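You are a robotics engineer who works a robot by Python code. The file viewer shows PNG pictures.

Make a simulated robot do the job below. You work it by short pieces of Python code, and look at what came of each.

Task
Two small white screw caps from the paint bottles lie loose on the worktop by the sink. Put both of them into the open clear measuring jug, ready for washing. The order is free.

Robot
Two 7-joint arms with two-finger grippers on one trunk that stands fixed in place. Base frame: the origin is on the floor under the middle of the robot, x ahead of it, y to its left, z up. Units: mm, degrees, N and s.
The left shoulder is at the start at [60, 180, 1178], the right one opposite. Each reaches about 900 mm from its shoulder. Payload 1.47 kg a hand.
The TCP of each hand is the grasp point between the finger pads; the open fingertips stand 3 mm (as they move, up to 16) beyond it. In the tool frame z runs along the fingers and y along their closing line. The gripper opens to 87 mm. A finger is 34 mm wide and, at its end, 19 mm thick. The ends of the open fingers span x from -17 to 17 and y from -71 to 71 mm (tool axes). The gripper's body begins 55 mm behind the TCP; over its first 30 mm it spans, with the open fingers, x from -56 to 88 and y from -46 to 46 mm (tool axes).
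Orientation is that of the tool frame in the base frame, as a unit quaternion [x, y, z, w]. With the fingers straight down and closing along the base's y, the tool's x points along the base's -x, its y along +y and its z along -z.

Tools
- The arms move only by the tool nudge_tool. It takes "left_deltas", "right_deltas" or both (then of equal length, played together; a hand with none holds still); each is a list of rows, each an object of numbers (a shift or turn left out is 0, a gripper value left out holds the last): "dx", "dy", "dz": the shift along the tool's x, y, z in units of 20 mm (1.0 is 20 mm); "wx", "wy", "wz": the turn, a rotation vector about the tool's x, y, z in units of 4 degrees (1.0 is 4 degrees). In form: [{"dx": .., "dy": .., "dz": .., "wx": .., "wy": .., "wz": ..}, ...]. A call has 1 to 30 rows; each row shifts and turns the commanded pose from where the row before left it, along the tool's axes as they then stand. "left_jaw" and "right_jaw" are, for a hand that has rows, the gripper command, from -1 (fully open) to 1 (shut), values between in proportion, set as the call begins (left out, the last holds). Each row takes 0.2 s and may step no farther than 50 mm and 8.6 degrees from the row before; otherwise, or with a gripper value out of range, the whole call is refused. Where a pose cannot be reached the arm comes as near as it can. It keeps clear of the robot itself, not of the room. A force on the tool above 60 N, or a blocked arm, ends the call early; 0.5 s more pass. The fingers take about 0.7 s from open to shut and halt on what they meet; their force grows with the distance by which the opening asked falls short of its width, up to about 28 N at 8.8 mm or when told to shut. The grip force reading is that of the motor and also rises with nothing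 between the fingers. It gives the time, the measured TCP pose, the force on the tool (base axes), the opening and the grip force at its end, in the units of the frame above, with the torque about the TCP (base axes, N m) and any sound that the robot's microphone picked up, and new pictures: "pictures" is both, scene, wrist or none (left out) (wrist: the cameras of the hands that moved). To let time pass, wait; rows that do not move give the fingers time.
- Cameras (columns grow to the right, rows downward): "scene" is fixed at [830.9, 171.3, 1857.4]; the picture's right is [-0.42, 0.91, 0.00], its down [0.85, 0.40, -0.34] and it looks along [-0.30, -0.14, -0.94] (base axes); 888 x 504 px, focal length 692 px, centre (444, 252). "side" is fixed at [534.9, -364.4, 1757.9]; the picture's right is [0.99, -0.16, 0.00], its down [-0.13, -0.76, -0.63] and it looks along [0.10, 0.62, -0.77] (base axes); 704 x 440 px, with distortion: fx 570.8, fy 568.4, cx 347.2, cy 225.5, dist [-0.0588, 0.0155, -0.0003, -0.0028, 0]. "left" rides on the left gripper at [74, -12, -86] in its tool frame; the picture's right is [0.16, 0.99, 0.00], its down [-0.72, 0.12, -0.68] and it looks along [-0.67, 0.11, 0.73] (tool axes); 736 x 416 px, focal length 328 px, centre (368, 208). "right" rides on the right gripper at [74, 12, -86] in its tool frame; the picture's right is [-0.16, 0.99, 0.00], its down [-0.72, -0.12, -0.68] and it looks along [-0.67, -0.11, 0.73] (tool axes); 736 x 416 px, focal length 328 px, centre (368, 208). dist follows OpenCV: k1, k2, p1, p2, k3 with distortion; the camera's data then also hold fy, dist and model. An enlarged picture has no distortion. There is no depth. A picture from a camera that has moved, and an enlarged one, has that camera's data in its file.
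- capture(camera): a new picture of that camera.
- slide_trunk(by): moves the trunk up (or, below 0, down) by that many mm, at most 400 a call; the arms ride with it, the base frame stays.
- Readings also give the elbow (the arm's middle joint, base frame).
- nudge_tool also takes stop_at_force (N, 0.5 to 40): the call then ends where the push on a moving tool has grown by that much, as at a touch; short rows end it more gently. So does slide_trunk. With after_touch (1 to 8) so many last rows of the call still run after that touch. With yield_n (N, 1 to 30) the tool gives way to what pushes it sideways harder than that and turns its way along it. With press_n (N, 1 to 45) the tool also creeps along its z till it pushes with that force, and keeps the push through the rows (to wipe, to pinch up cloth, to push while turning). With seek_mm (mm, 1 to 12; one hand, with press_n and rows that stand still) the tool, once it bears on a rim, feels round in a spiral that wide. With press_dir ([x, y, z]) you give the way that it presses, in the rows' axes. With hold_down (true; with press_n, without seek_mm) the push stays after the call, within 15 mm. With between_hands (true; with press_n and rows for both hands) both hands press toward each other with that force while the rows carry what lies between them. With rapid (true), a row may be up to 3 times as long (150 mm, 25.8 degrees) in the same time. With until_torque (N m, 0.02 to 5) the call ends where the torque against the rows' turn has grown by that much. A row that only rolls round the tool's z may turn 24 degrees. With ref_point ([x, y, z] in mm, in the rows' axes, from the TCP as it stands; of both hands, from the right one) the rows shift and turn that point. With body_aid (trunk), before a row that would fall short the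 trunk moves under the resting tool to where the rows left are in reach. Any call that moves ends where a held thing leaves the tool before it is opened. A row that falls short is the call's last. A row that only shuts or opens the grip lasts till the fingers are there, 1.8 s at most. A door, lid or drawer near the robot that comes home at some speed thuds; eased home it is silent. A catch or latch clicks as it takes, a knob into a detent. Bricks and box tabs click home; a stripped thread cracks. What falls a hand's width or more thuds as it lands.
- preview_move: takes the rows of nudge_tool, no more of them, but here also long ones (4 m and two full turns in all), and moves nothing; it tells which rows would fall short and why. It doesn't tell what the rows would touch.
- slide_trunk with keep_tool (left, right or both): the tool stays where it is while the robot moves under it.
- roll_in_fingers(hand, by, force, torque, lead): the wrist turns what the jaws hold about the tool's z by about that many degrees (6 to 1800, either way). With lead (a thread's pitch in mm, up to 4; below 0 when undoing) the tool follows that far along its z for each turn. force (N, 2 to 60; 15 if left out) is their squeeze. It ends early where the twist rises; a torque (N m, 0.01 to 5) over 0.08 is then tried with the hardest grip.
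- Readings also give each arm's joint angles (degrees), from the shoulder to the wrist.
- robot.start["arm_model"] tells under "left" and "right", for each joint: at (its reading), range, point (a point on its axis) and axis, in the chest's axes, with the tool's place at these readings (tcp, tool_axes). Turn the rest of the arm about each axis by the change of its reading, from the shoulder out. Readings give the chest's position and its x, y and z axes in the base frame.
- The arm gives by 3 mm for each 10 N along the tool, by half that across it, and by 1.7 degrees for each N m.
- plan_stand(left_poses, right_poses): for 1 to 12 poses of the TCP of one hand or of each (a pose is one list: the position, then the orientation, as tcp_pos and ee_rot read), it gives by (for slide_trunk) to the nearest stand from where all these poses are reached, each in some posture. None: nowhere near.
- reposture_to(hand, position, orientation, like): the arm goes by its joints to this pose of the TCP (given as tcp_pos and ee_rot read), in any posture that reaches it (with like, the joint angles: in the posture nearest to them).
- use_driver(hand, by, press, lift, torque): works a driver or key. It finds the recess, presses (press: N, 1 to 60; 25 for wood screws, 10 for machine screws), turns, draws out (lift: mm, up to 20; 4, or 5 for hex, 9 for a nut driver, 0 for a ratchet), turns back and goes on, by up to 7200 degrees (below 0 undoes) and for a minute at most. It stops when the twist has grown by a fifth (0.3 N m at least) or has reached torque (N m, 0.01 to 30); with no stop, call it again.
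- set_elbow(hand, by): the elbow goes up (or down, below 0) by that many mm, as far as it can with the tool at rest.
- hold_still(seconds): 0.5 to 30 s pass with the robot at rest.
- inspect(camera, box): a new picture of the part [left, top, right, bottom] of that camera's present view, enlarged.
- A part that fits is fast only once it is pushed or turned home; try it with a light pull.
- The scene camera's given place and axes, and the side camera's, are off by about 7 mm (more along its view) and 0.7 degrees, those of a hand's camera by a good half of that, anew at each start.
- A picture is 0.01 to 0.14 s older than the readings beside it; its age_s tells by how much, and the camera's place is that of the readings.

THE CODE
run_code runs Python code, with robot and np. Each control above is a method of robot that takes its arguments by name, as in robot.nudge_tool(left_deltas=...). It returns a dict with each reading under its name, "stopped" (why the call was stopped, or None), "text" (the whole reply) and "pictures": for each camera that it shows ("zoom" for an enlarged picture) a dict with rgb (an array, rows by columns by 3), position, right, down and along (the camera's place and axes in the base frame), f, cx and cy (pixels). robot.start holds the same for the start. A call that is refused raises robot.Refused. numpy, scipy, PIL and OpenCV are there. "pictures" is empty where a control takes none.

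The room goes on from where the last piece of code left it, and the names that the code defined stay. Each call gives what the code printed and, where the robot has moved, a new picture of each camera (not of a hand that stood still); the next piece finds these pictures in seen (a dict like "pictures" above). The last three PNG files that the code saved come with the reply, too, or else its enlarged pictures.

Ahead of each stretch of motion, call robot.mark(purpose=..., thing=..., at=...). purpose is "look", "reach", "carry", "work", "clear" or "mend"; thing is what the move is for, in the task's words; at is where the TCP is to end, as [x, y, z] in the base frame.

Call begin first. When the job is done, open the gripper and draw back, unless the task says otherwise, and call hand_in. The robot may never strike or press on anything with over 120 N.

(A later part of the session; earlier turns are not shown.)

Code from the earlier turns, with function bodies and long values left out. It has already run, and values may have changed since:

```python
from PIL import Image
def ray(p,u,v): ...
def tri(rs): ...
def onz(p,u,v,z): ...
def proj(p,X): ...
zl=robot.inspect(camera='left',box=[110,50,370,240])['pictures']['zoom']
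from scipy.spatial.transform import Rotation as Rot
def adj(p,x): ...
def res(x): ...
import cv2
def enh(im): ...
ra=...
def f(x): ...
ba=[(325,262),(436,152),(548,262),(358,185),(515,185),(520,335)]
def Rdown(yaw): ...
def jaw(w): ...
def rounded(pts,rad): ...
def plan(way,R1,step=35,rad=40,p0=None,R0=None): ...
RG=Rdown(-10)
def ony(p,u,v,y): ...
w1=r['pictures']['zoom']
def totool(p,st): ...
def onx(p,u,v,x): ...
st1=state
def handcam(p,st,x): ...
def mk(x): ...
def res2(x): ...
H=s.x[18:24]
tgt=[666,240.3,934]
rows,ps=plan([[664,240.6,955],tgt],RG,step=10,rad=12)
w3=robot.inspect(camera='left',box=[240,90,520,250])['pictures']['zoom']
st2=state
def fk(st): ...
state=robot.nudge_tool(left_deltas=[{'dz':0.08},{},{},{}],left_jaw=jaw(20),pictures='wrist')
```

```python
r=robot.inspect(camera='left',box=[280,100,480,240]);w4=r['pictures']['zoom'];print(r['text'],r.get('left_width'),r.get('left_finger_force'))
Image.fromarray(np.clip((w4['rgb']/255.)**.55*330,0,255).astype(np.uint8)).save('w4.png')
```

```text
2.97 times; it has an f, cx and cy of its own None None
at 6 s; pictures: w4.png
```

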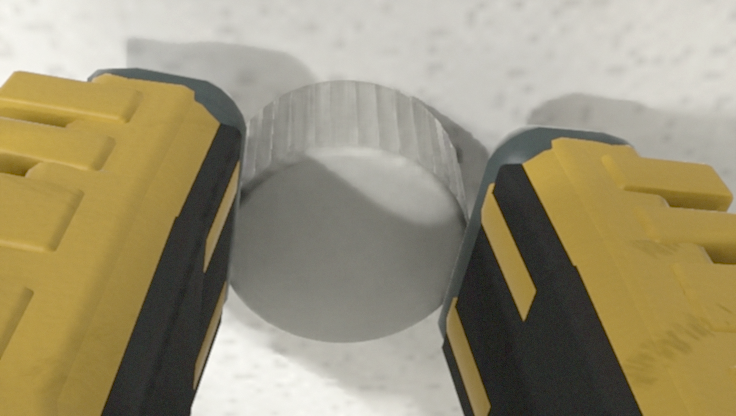

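```python
cmd_p=np.array([665.7,240.3,936.5]);cmd_R=Rot.from_quat([0.0895,0.996,0.002,-0.002])
def go(way,R1,step=35,rad=40,tail=0,**kw):
    global state,cmd_p,cmd_R
    rows,ps=plan(way,R1,step,rad,cmd_p,cmd_R)
    state=robot.nudge_tool(left_deltas=rows+[{}]*tail,**kw)
    if state['stopped']: cmd_p=np.array(state['left_tcp_pos']);cmd_R=Rot.from_quat(state['left_ee_rot'])
    else: cmd_p=np.array(way[-1],float);cmd_R=R1
    print('\n'.join(l for l in state['text'].split('\n') if not l.startswith(('right','chest axes'))),'\nstopped',state['stopped'],'fk',fk(state).round(1))
way=[[662,246,1112],[716.5,133.5,1112],[716.5,133.5,1085]]
rows,ps=plan(way,RG,32,[45,25],cmd_p,cmd_R);print(ps.round());print(robot.preview_move(left_deltas=rows)['text'])
robot.mark(purpose='carry',thing='white screw cap to the measuring jug',at=way[-1])
go(way,RG,32,[45,25])
```

```text
[[ 665.  241.  946.]
 [ 665.  241.  969.]
 [ 664.  242. 1000.]
 [ 664.  243. 1030.]
 [ 663.  244. 1060.]
 [ 664.  242. 1090.]
 [ 674.  222. 1110.]
 [ 687.  195. 1112.]
 [ 700.  168. 1112.]
 [ 713.  141. 1108.]
 [ 716.  134. 1092.]
 [ 716.  134. 1085.]]
every row is in reach
time: 8.3
left_tcp_pos: [716.5, 133.5, 1083.2]
left_ee_rot: [0.087, 0.996, 0.001, -0.002]
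left_ft_force: [-0.4, -0.8, -1.4]
left_wrist_torque: [0.02, -0.01, 0.0]
left_width: 23.8
left_finger_force: 12.1
left_joint angles: [-6.4, 59.6, 0.7, 49.9, -21.4, 74.4, 3.4]
left_elbow: [392.6, 197.8, 1337.3]
left joints allow a turn about the tool's z of: [190.0, -190.0]
trunk travel left (down, up): [-178.0, 52.0]
chest position: [29.2, -0.0, 1177.3] 
stopped None fk [ 716.   133.4 1081.8]
at 8 s; pictures: scene, left, side
```

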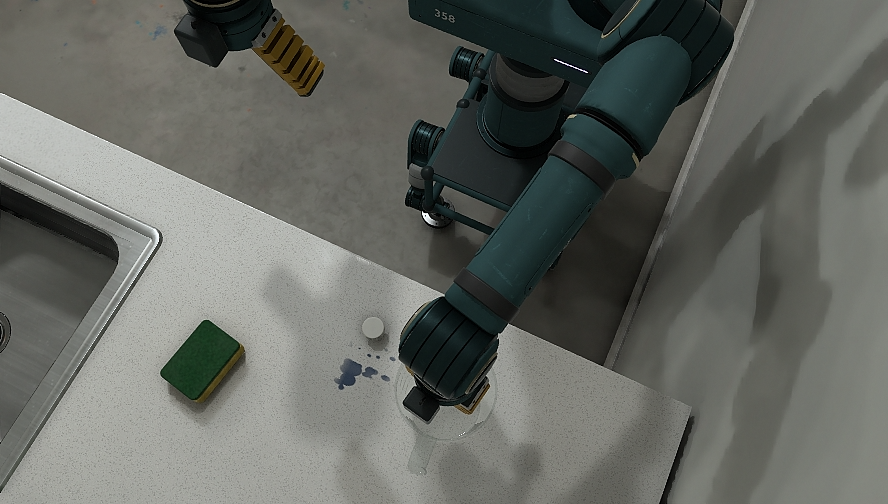

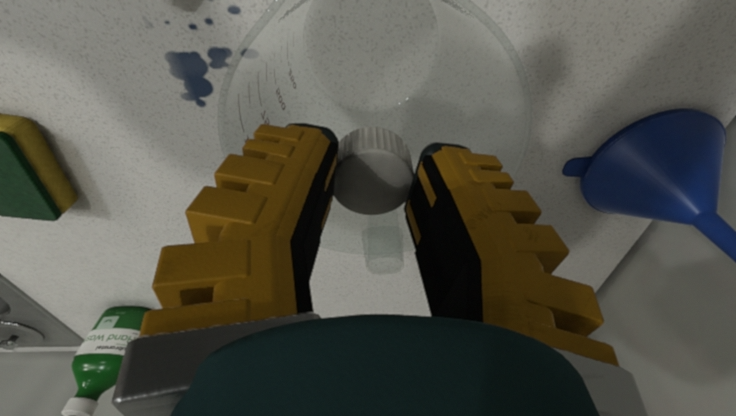

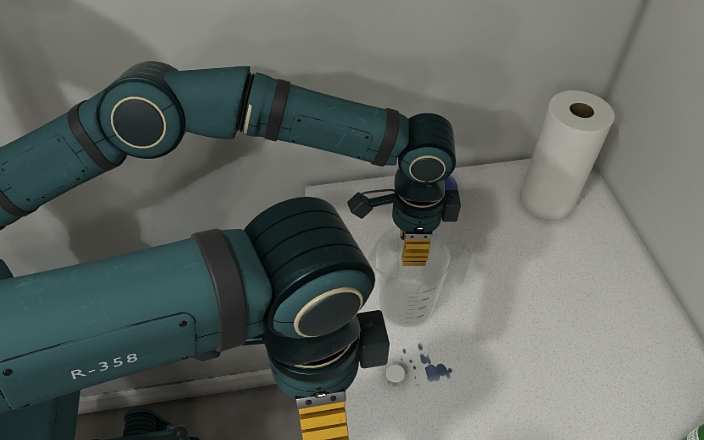

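```python
W=handcam(seen['left'],state,H)
im=cv2.resize(np.clip((W['rgb'].astype(float)-60)*2.4,0,255).astype(np.uint8),None,fx=2,fy=2,interpolation=cv2.INTER_CUBIC)
for t in np.linspace(0,2*np.pi,48):
    for rr,z in((59.3,1057),(47,918)):
        u=proj(W,[717.6+rr*np.cos(t),133.8+rr*np.sin(t),z])*2;cv2.circle(im,(int(u[0]),int(u[1])),2,(255,0,0),-1)
Image.fromarray(im[:600,300:1200]).save('rim.png')
print(seen['left']['position']-Rot.from_quat(state['left_ee_rot']).apply([74,-12,-86]))
wt2=adj(totool(seen['left'],state),H)
for uv in((160,248),(153,283),(143,313),(114,397),(598,293),(604,322),(636,373),(187,215),(568,255)):print(uv,onx(wt2,*uv,17).round(1))
```

```text
[ 717.63149091  132.69010794 1083.01277824]
(160, 248) [ 17.  -46.2 -40.9]
(153, 283) [ 17.  -43.9 -48.8]
(143, 313) [ 17.  -42.8 -54.6]
(114, 397) [ 17.  -40.6 -67.3]
(598, 293) [ 17.   47.9 -41.4]
(604, 322) [ 17.   45.2 -48.7]
(636, 373) [ 17.   45.8 -58.9]
(187, 215) [ 17.  -44.9 -31.3]
(568, 255) [ 17.   45.8 -30.7]
at 8 s; pictures: rim.png
```

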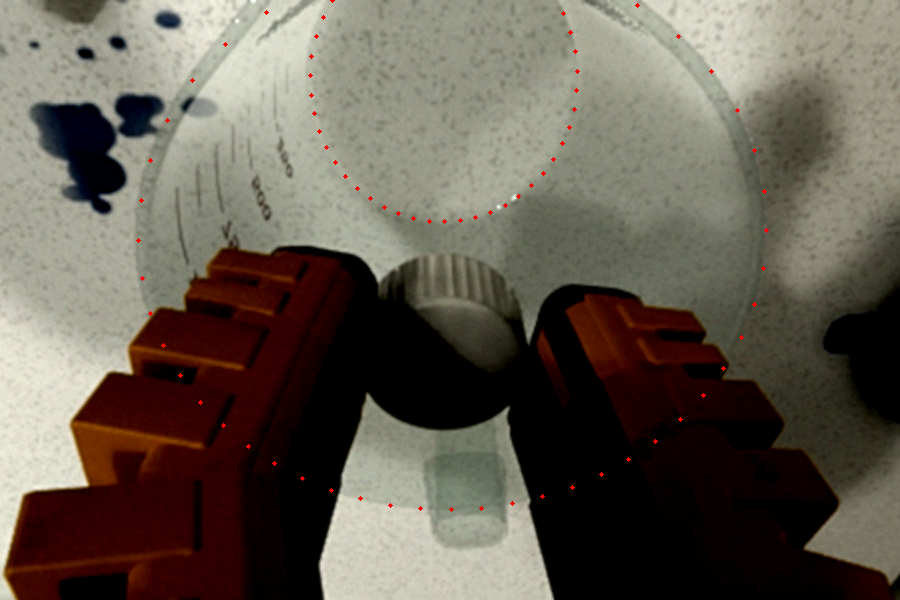

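```python
J=[717,133.5]
robot.mark(purpose='carry',thing='white screw cap into the measuring jug',at=J+[1002])
go([J+[1002]],RG,18)
if not state['stopped'] and np.linalg.norm(state['left_ft_force'])<4:
    robot.mark(purpose='clear',thing='white screw cap in the measuring jug',at=J+[1002])
    state=robot.nudge_tool(left_deltas=[{}]*3,left_jaw=jaw(36),pictures='wrist');print(state['text'])
```

```text
time: 10.1
left_tcp_pos: [716.3, 134.0, 1001.9]
left_ee_rot: [0.086, 0.996, 0.001, -0.002]
left_ft_force: [0.0, -0.5, 0.3]
left_wrist_torque: [-0.01, 0.01, 0.03]
left_width: 23.8
left_finger_force: 11.9
left_joint angles: [-4.3, 64.5, -0.2, 53.2, -21.9, 65.7, 4.1]
left_elbow: [403.2, 199.1, 1301.9]
left joints allow a turn about the tool's z of: [190.0, -190.0]
trunk travel left (down, up): [-178.0, 52.0]
chest position: [29.2, 0.2, 1177.3] 
stopped None fk [ 716.5  134.6 1001.3]
time: 11.3
left_tcp_pos: [716.3, 133.5, 1001.8]
left_ee_rot: [0.087, 0.996, -0.001, -0.001]
left_ft_force: [0.7, -0.9, 0.4]
left_mean force: [-0.17, -0.23, -0.12]
left_wrist_torque: [-0.04, 0.0, -0.02]
left_width: 37.5
left_finger_force: 4.6
left_joint angles: [-4.3, 64.5, -0.1, 53.3, -21.8, 65.5, 4.0]
left_elbow: [401.8, 198.8, 1303.7]
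right_tcp_pos: [540.5, -162.9, 1283.6]
right_ee_rot: [0.0, 1.0, 0.0, -0.001]
right_ft_force: [0.2, -0.1, 0.2]
right_mean force: [0.02, 0.08, 0.04]
right_wrist_torque: [-0.04, -0.01, 0.0]
right_width: 86.8
right_finger_force: 0.1
right_joint angles: [-20.0, 20.5, -8.4, 85.5, -17.0, 79.0, 16.0]
right_elbow: [215.3, -247.6, 1504.4]
left joints allow a turn about the tool's z of: [190.0, -190.0]
trunk travel left (down, up): [-178.0, 52.0]
chest position: [29.2, 0.1, 1177.3]
chest axes: [[1.0, 0.0, 0.0], [0.0, 1.0, 0.0], [0.0, 0.0, 1.0]]
at 11 s; pictures: scene, left, side
```

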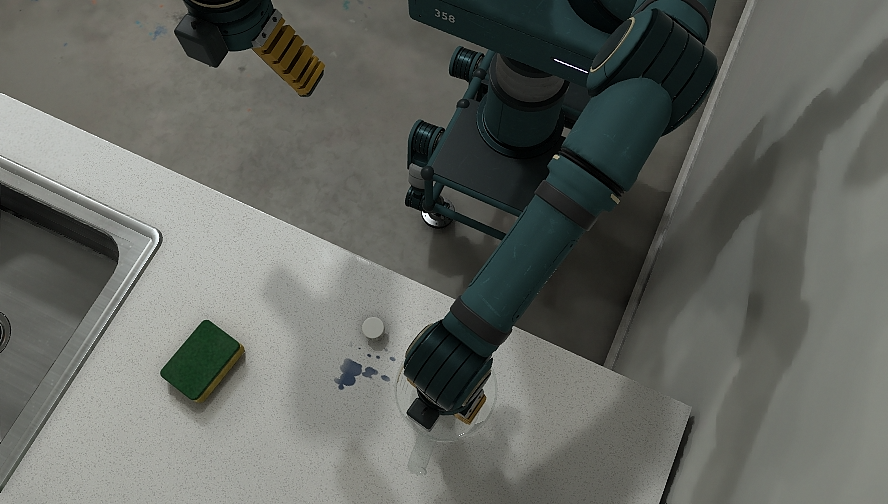

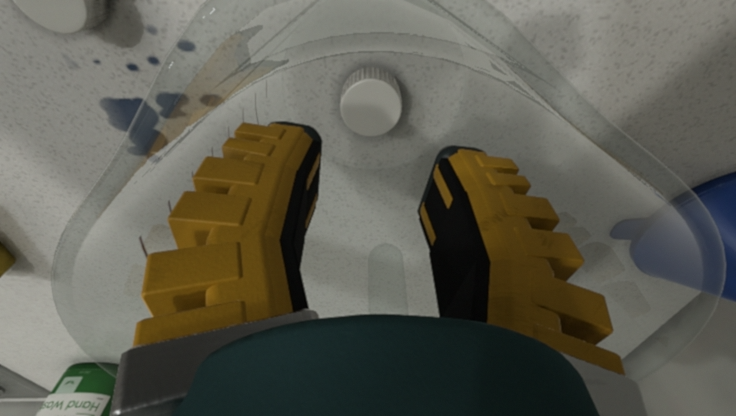

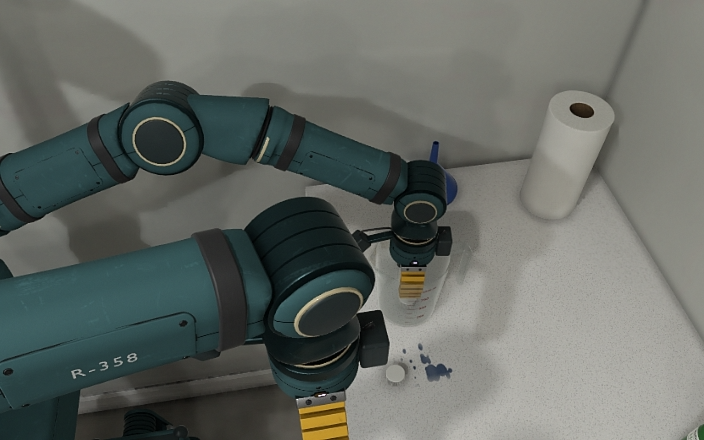

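```python
way=[J+[1112],[664,-2,1112],[666,0.8,980]]
rows,ps=plan(way,RG,30,[25,45],cmd_p,cmd_R);print(ps.round());pv=robot.preview_move(left_deltas=rows)['text'];print(pv)
if 'every row' in pv:
    robot.mark(purpose='reach',thing='white screw cap right of the jug',at=way[-1])
    go(way,RG,30,[25,45])
```

```text
[[ 7.170e+02  1.340e+02  1.011e+03]
 [ 7.170e+02  1.340e+02  1.032e+03]
 [ 7.170e+02  1.340e+02  1.060e+03]
 [ 7.170e+02  1.330e+02  1.088e+03]
 [ 7.120e+02  1.210e+02  1.110e+03]
 [ 7.020e+02  9.500e+01  1.112e+03]
 [ 6.920e+02  6.900e+01  1.112e+03]
 [ 6.820e+02  4.300e+01  1.112e+03]
 [ 6.720e+02  1.800e+01  1.107e+03]
 [ 6.650e+02  1.000e+00  1.087e+03]
 [ 6.650e+02 -1.000e+00  1.059e+03]
 [ 6.650e+02 -0.000e+00  1.031e+03]
 [ 6.660e+02  0.000e+00  1.004e+03]
 [ 6.660e+02  1.000e+00  9.860e+02]
 [ 6.660e+02  1.000e+00  9.800e+02]]
every row is in reach
time: 14.7
left_tcp_pos: [666.6, 0.3, 981.9]
left_ee_rot: [0.087, 0.996, 0.0, -0.001]
left_ft_force: [-0.1, 0.2, 0.5]
left_wrist_torque: [0.01, 0.02, -0.01]
left_width: 37.5
left_finger_force: 3.9
left_joint angles: [-15.1, 65.2, 0.5, 64.1, -23.1, 58.6, 18.9]
left_elbow: [394.9, 134.5, 1320.1]
left joints allow a turn about the tool's z of: [210.0, -190.0]
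trunk travel left (down, up): [-178.0, 52.0]
chest position: [29.3, -0.0, 1177.3] 
stopped None fk [6.660e+02 2.000e-01 9.809e+02]
at 15 s; pictures: scene, left, side
```

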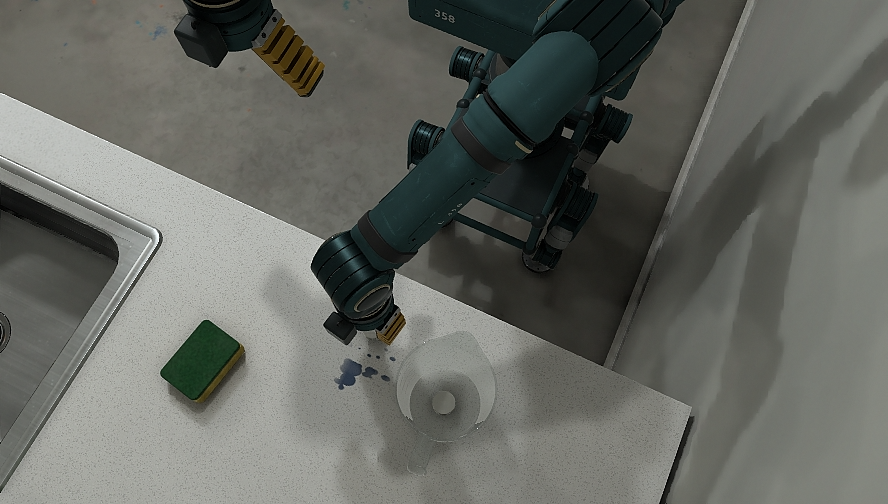

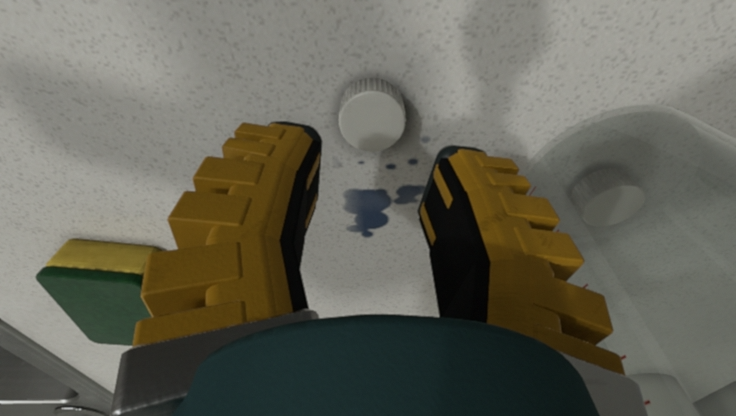

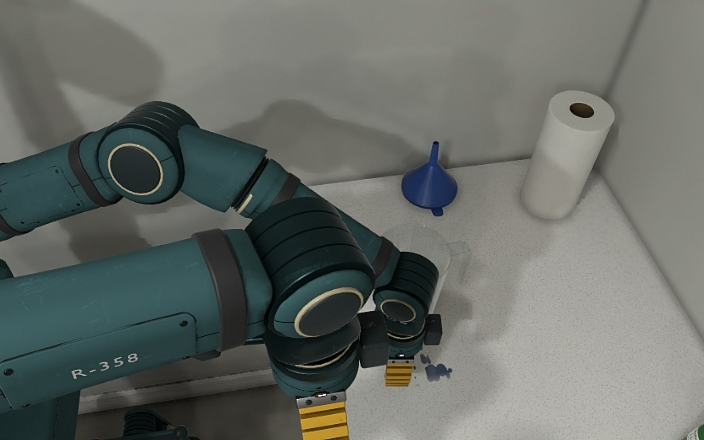

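```python
W=handcam(seen['left'],state,H)
print(onz(W,372,119.5,929),np.linalg.norm(onz(W,339,120,929)-onz(W,405,120,929)))
print('first cap at grasp',onz(handcam(w3,st2,H),352.5,235,929))
a2=robot.inspect(camera='scene',box=[385,320,510,480])['pictures']['zoom']
im=enh(a2['rgb']).copy()
for u,v in ra+ba:cv2.circle(im,(u,v),2,(255,0,0),-1)
Image.fromarray(im).save('a2.png')
```

```text
[ 6.66136933e+02 -3.09912035e-01  9.29000000e+02] 30.035758095411104
first cap at grasp [661.95181811 240.45287967 929.        ]
at 15 s; pictures: a2.png
```

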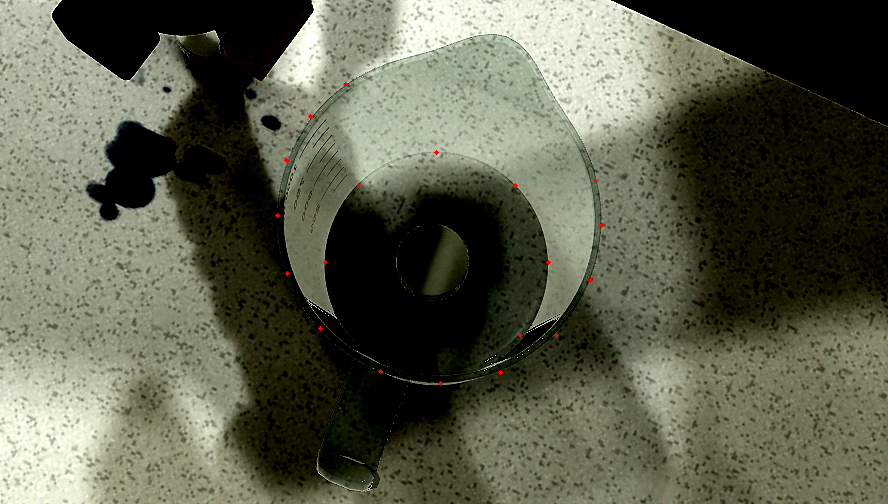

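```python
tgt=[666,0.3,936]
robot.mark(purpose='reach',thing='white screw cap right of the jug',at=tgt)
go([tgt],RG,13,left_jaw=jaw(44))
if not state['stopped'] and np.linalg.norm(state['left_ft_force'])<4:
    state=robot.nudge_tool(left_deltas=[{}]*4,left_jaw=jaw(20));print(state['text'])
```

```text
time: 16.1
left_tcp_pos: [668.0, 0.3, 935.7]
left_ee_rot: [0.087, 0.996, 0.0, -0.001]
left_ft_force: [0.9, -1.1, -0.1]
left_wrist_torque: [-0.01, 0.01, 0.01]
left_width: 45.1
left_finger_force: 3.9
left_joint angles: [-14.1, 69.5, -0.2, 63.1, -23.5, 55.0, 19.0]
left_elbow: [403.2, 131.8, 1294.0]
left joints allow a turn about the tool's z of: [210.0, -190.0]
trunk travel left (down, up): [-178.0, 52.0]
chest position: [29.3, 0.1, 1177.3] 
stopped None fk [6.669e+02 1.000e-01 9.359e+02]
time: 17.5
left_tcp_pos: [668.0, 0.2, 936.2]
left_ee_rot: [0.087, 0.996, 0.0, -0.001]
left_ft_force: [-0.2, -0.1, 0.2]
left_mean force: [0.06, 0.25, 1.01]
left_wrist_torque: [-0.01, -0.03, 0.04]
left_width: 24.6
left_finger_force: 10.5
left_joint angles: [-14.1, 69.4, -0.2, 63.2, -23.5, 55.0, 19.0]
left_elbow: [403.2, 131.8, 1294.0]
right_tcp_pos: [540.4, -162.9, 1283.7]
right_ee_rot: [0.0, 1.0, 0.0, -0.001]
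right_ft_force: [-0.4, 0.0, 0.2]
right_mean force: [0.21, 0.09, 0.16]
right_wrist_torque: [0.01, -0.02, -0.01]
right_width: 86.8
right_finger_force: 0.1
right_joint angles: [-20.0, 20.5, -8.4, 85.5, -17.0, 79.1, 16.0]
right_elbow: [215.3, -247.6, 1504.4]
left joints allow a turn about the tool's z of: [210.0, -190.0]
trunk travel left (down, up): [-178.0, 52.0]
chest position: [29.1, 0.1, 1177.3]
chest axes: [[1.0, 0.0, 0.0001], [0.0, 1.0, 0.0], [-0.0001, 0.0, 1.0]]
at 18 s; pictures: scene, left, side
```

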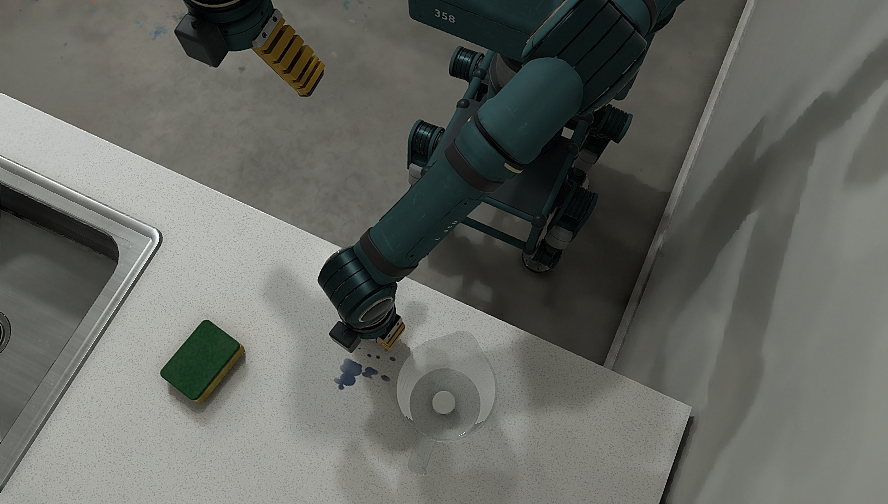

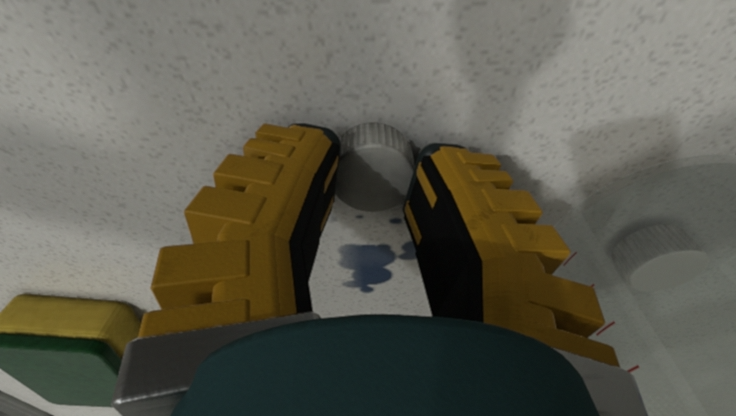

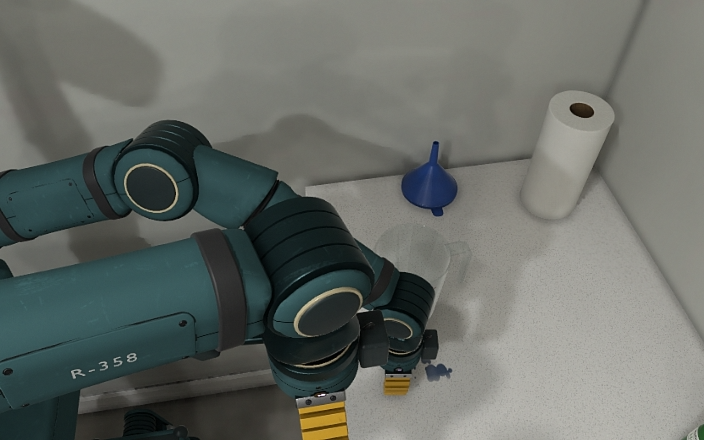

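```python
cmd_p=np.array([666.4,0.2,936.0])
way=[[665,-1,1112],J+[1112],J+[1002]]
rows,ps=plan(way,RG,26,[45,25],cmd_p,cmd_R);pv=robot.preview_move(left_deltas=rows)['text'];print(len(rows),pv)
if 'every row' in pv:
    robot.mark(purpose='carry',thing='white screw cap into the measuring jug',at=way[-1])
    go(way,RG,26,[45,25])
    if not state['stopped'] and np.linalg.norm(state['left_ft_force'])<4 and np.linalg.norm(np.array(state['left_tcp_pos'][:2])-J)<3:
        robot.mark(purpose='clear',thing='white screw cap in the measuring jug',at=J+[1002])
        state=robot.nudge_tool(left_deltas=[{}]*3,left_jaw=jaw(36),pictures='wrist');print(state['text'])
```

```text
18 every row is in reach
time: 21.6
left_tcp_pos: [717.5, 134.5, 998.4]
left_ee_rot: [0.087, 0.996, 0.001, 0.0]
left_ft_force: [0.8, 0.9, -0.1]
left_wrist_torque: [0.01, -0.02, 0.02]
left_width: 23.8
left_finger_force: 10.5
left_joint angles: [-3.8, 64.4, 0.7, 54.1, -23.0, 64.8, 4.7]
left_elbow: [404.4, 197.7, 1301.6]
left joints allow a turn about the tool's z of: [190.0, -190.0]
trunk travel left (down, up): [-178.0, 52.0]
chest position: [29.2, 0.1, 1177.3] 
stopped None fk [715.5 134.5 997.3]
time: 22.7
left_tcp_pos: [716.6, 133.8, 1000.2]
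left_ee_rot: [0.087, 0.996, 0.001, 0.0]
left_ft_force: [0.0, -0.3, -0.4]
left_mean force: [0.13, -0.03, 0.09]
left_wrist_torque: [-0.01, 0.0, -0.05]
left_width: 38.0
left_finger_force: 4.3
left_joint angles: [-3.9, 64.3, 0.7, 54.0, -23.0, 64.9, 4.7]
left_elbow: [403.4, 199.1, 1304.5]
right_tcp_pos: [540.5, -162.9, 1283.6]
right_ee_rot: [0.0, 1.0, 0.0, -0.001]
right_ft_force: [-0.6, -0.4, -0.2]
right_mean force: [-0.06, -0.04, 0.16]
right_wrist_torque: [0.03, 0.02, 0.04]
right_width: 86.8
right_finger_force: 0.0
right_joint angles: [-20.0, 20.5, -8.4, 85.5, -17.0, 79.0, 16.0]
right_elbow: [215.3, -247.6, 1504.4]
left joints allow a turn about the tool's z of: [190.0, -190.0]
trunk travel left (down, up): [-178.0, 52.0]
chest position: [29.2, 0.1, 1177.3]
chest axes: [[1.0, 0.0, 0.0], [0.0, 1.0, 0.0], [0.0, 0.0, 1.0]]
at 23 s; pictures: scene, left, side
```

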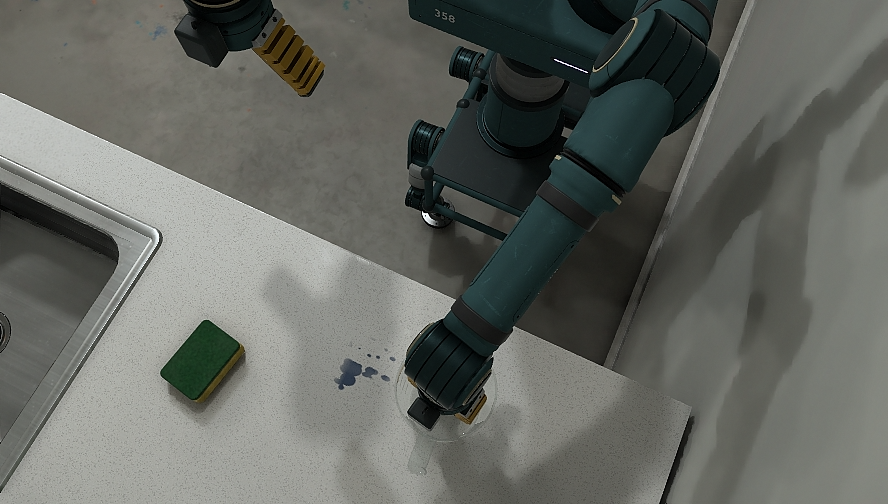

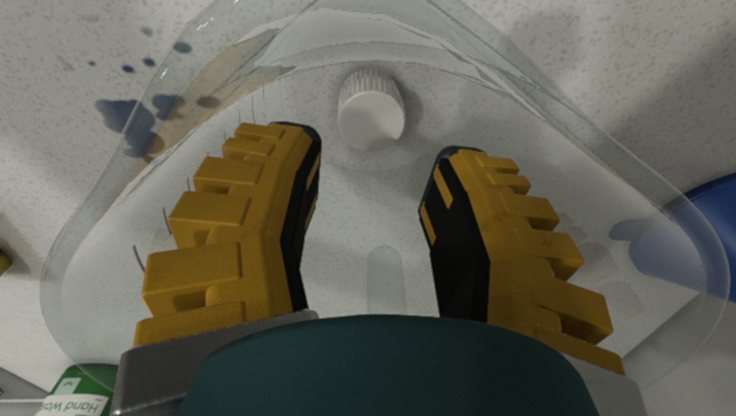

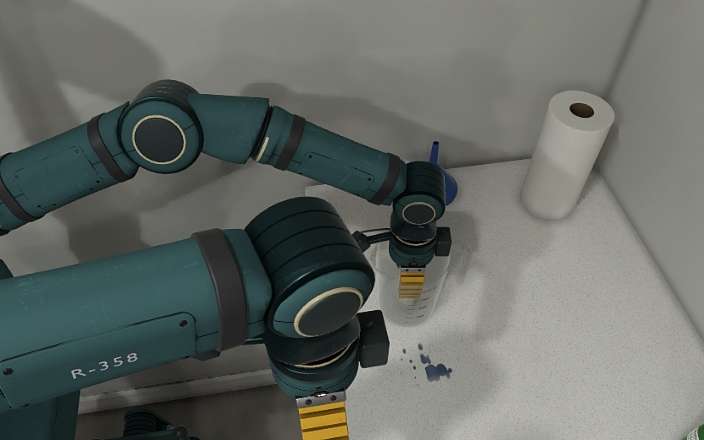

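```python
robot.mark(purpose='clear',thing='measuring jug with both caps',at=[600,220,1200])
go([J+[1105]],RG,32)
if not state['stopped']: go([[705,142,1150],[600,220,1200]],RG,40,35,left_jaw=-1)
f1=robot.inspect(camera='side',box=[360,215,480,335])['pictures']['zoom']
f2=robot.inspect(camera='scene',box=[340,290,580,490])['pictures']['zoom']
Image.fromarray(f1['rgb']).save('f1.png');Image.fromarray(f2['rgb']).save('f2.png')
```

```text
time: 24.4
left_tcp_pos: [717.2, 132.5, 1101.8]
left_ee_rot: [0.087, 0.996, 0.001, 0.0]
left_ft_force: [0.6, -0.3, 0.1]
left_wrist_torque: [0.01, 0.01, -0.01]
left_width: 38.0
left_finger_force: 4.2
left_joint angles: [-6.7, 58.7, 1.3, 48.5, -21.6, 76.4, 3.2]
left_elbow: [390.4, 195.3, 1339.9]
left joints allow a turn about the tool's z of: [180.0, -180.0]
trunk travel left (down, up): [-178.0, 52.0]
chest position: [29.2, -0.0, 1177.3] 
stopped None fk [ 716.9  133.5 1101.3]
time: 26.2
left_tcp_pos: [600.8, 220.2, 1202.7]
left_ee_rot: [0.087, 0.996, -0.002, -0.002]
left_ft_force: [0.0, -0.5, -0.1]
left_wrist_torque: [-0.01, -0.02, -0.02]
left_width: 87.0
left_finger_force: 0.0
left_joint angles: [-1.9, 29.7, 2.6, 80.5, -22.1, 72.8, 1.5]
left_elbow: [274.9, 273.7, 1463.5]
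left joints allow a turn about the tool's z of: [190.0, -230.0]
trunk travel left (down, up): [-178.0, 52.0]
chest position: [29.3, 0.1, 1177.3] 
stopped None fk [ 598.8  221.3 1200.5]
at 26 s; pictures: scene, left, side, f1.png, f2.png
```

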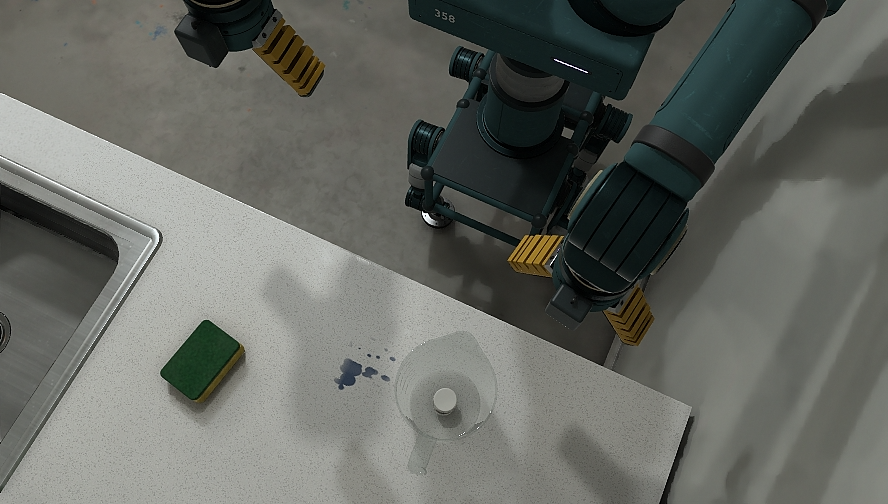

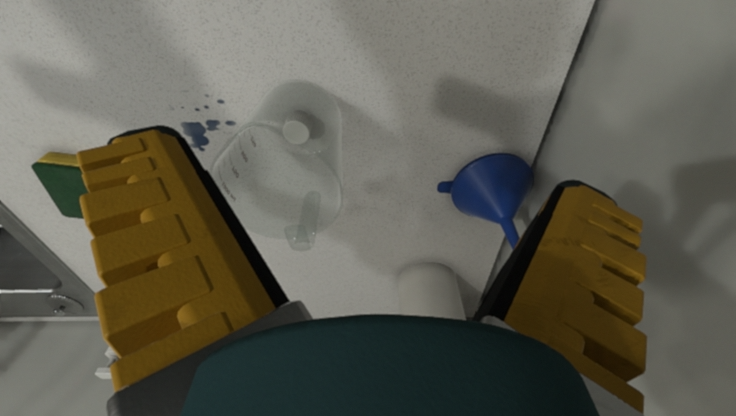

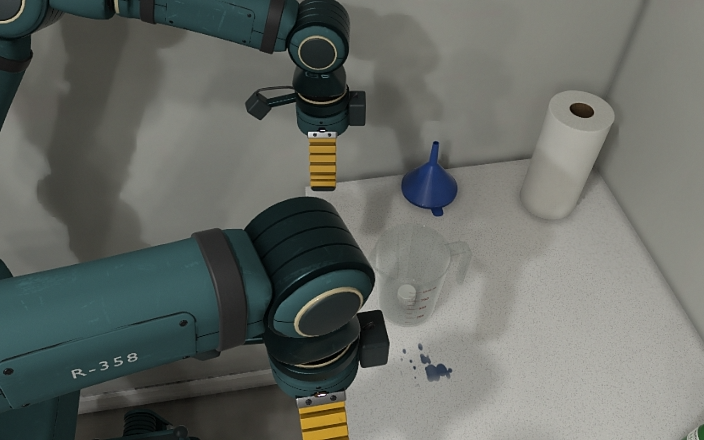

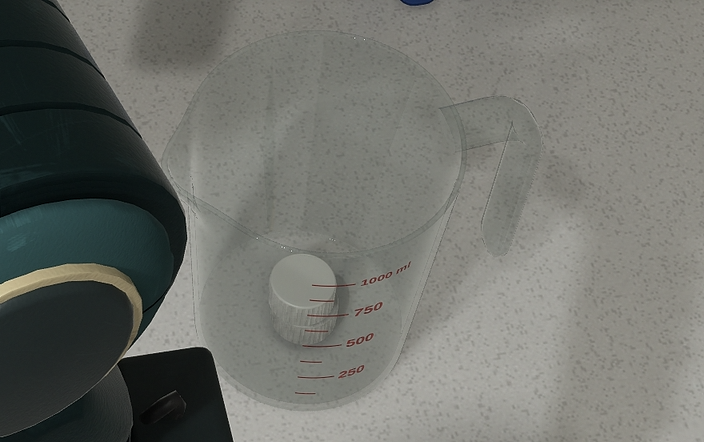

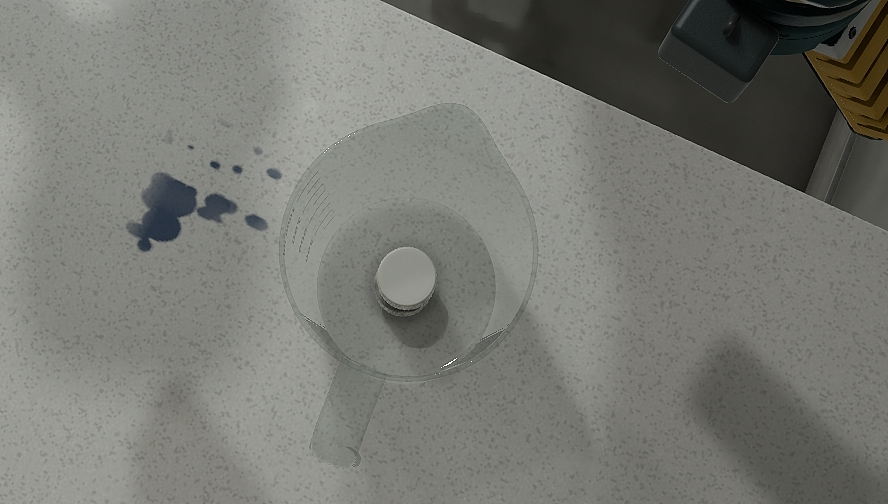

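Request:
hand_in()

```text
Handed in.
```

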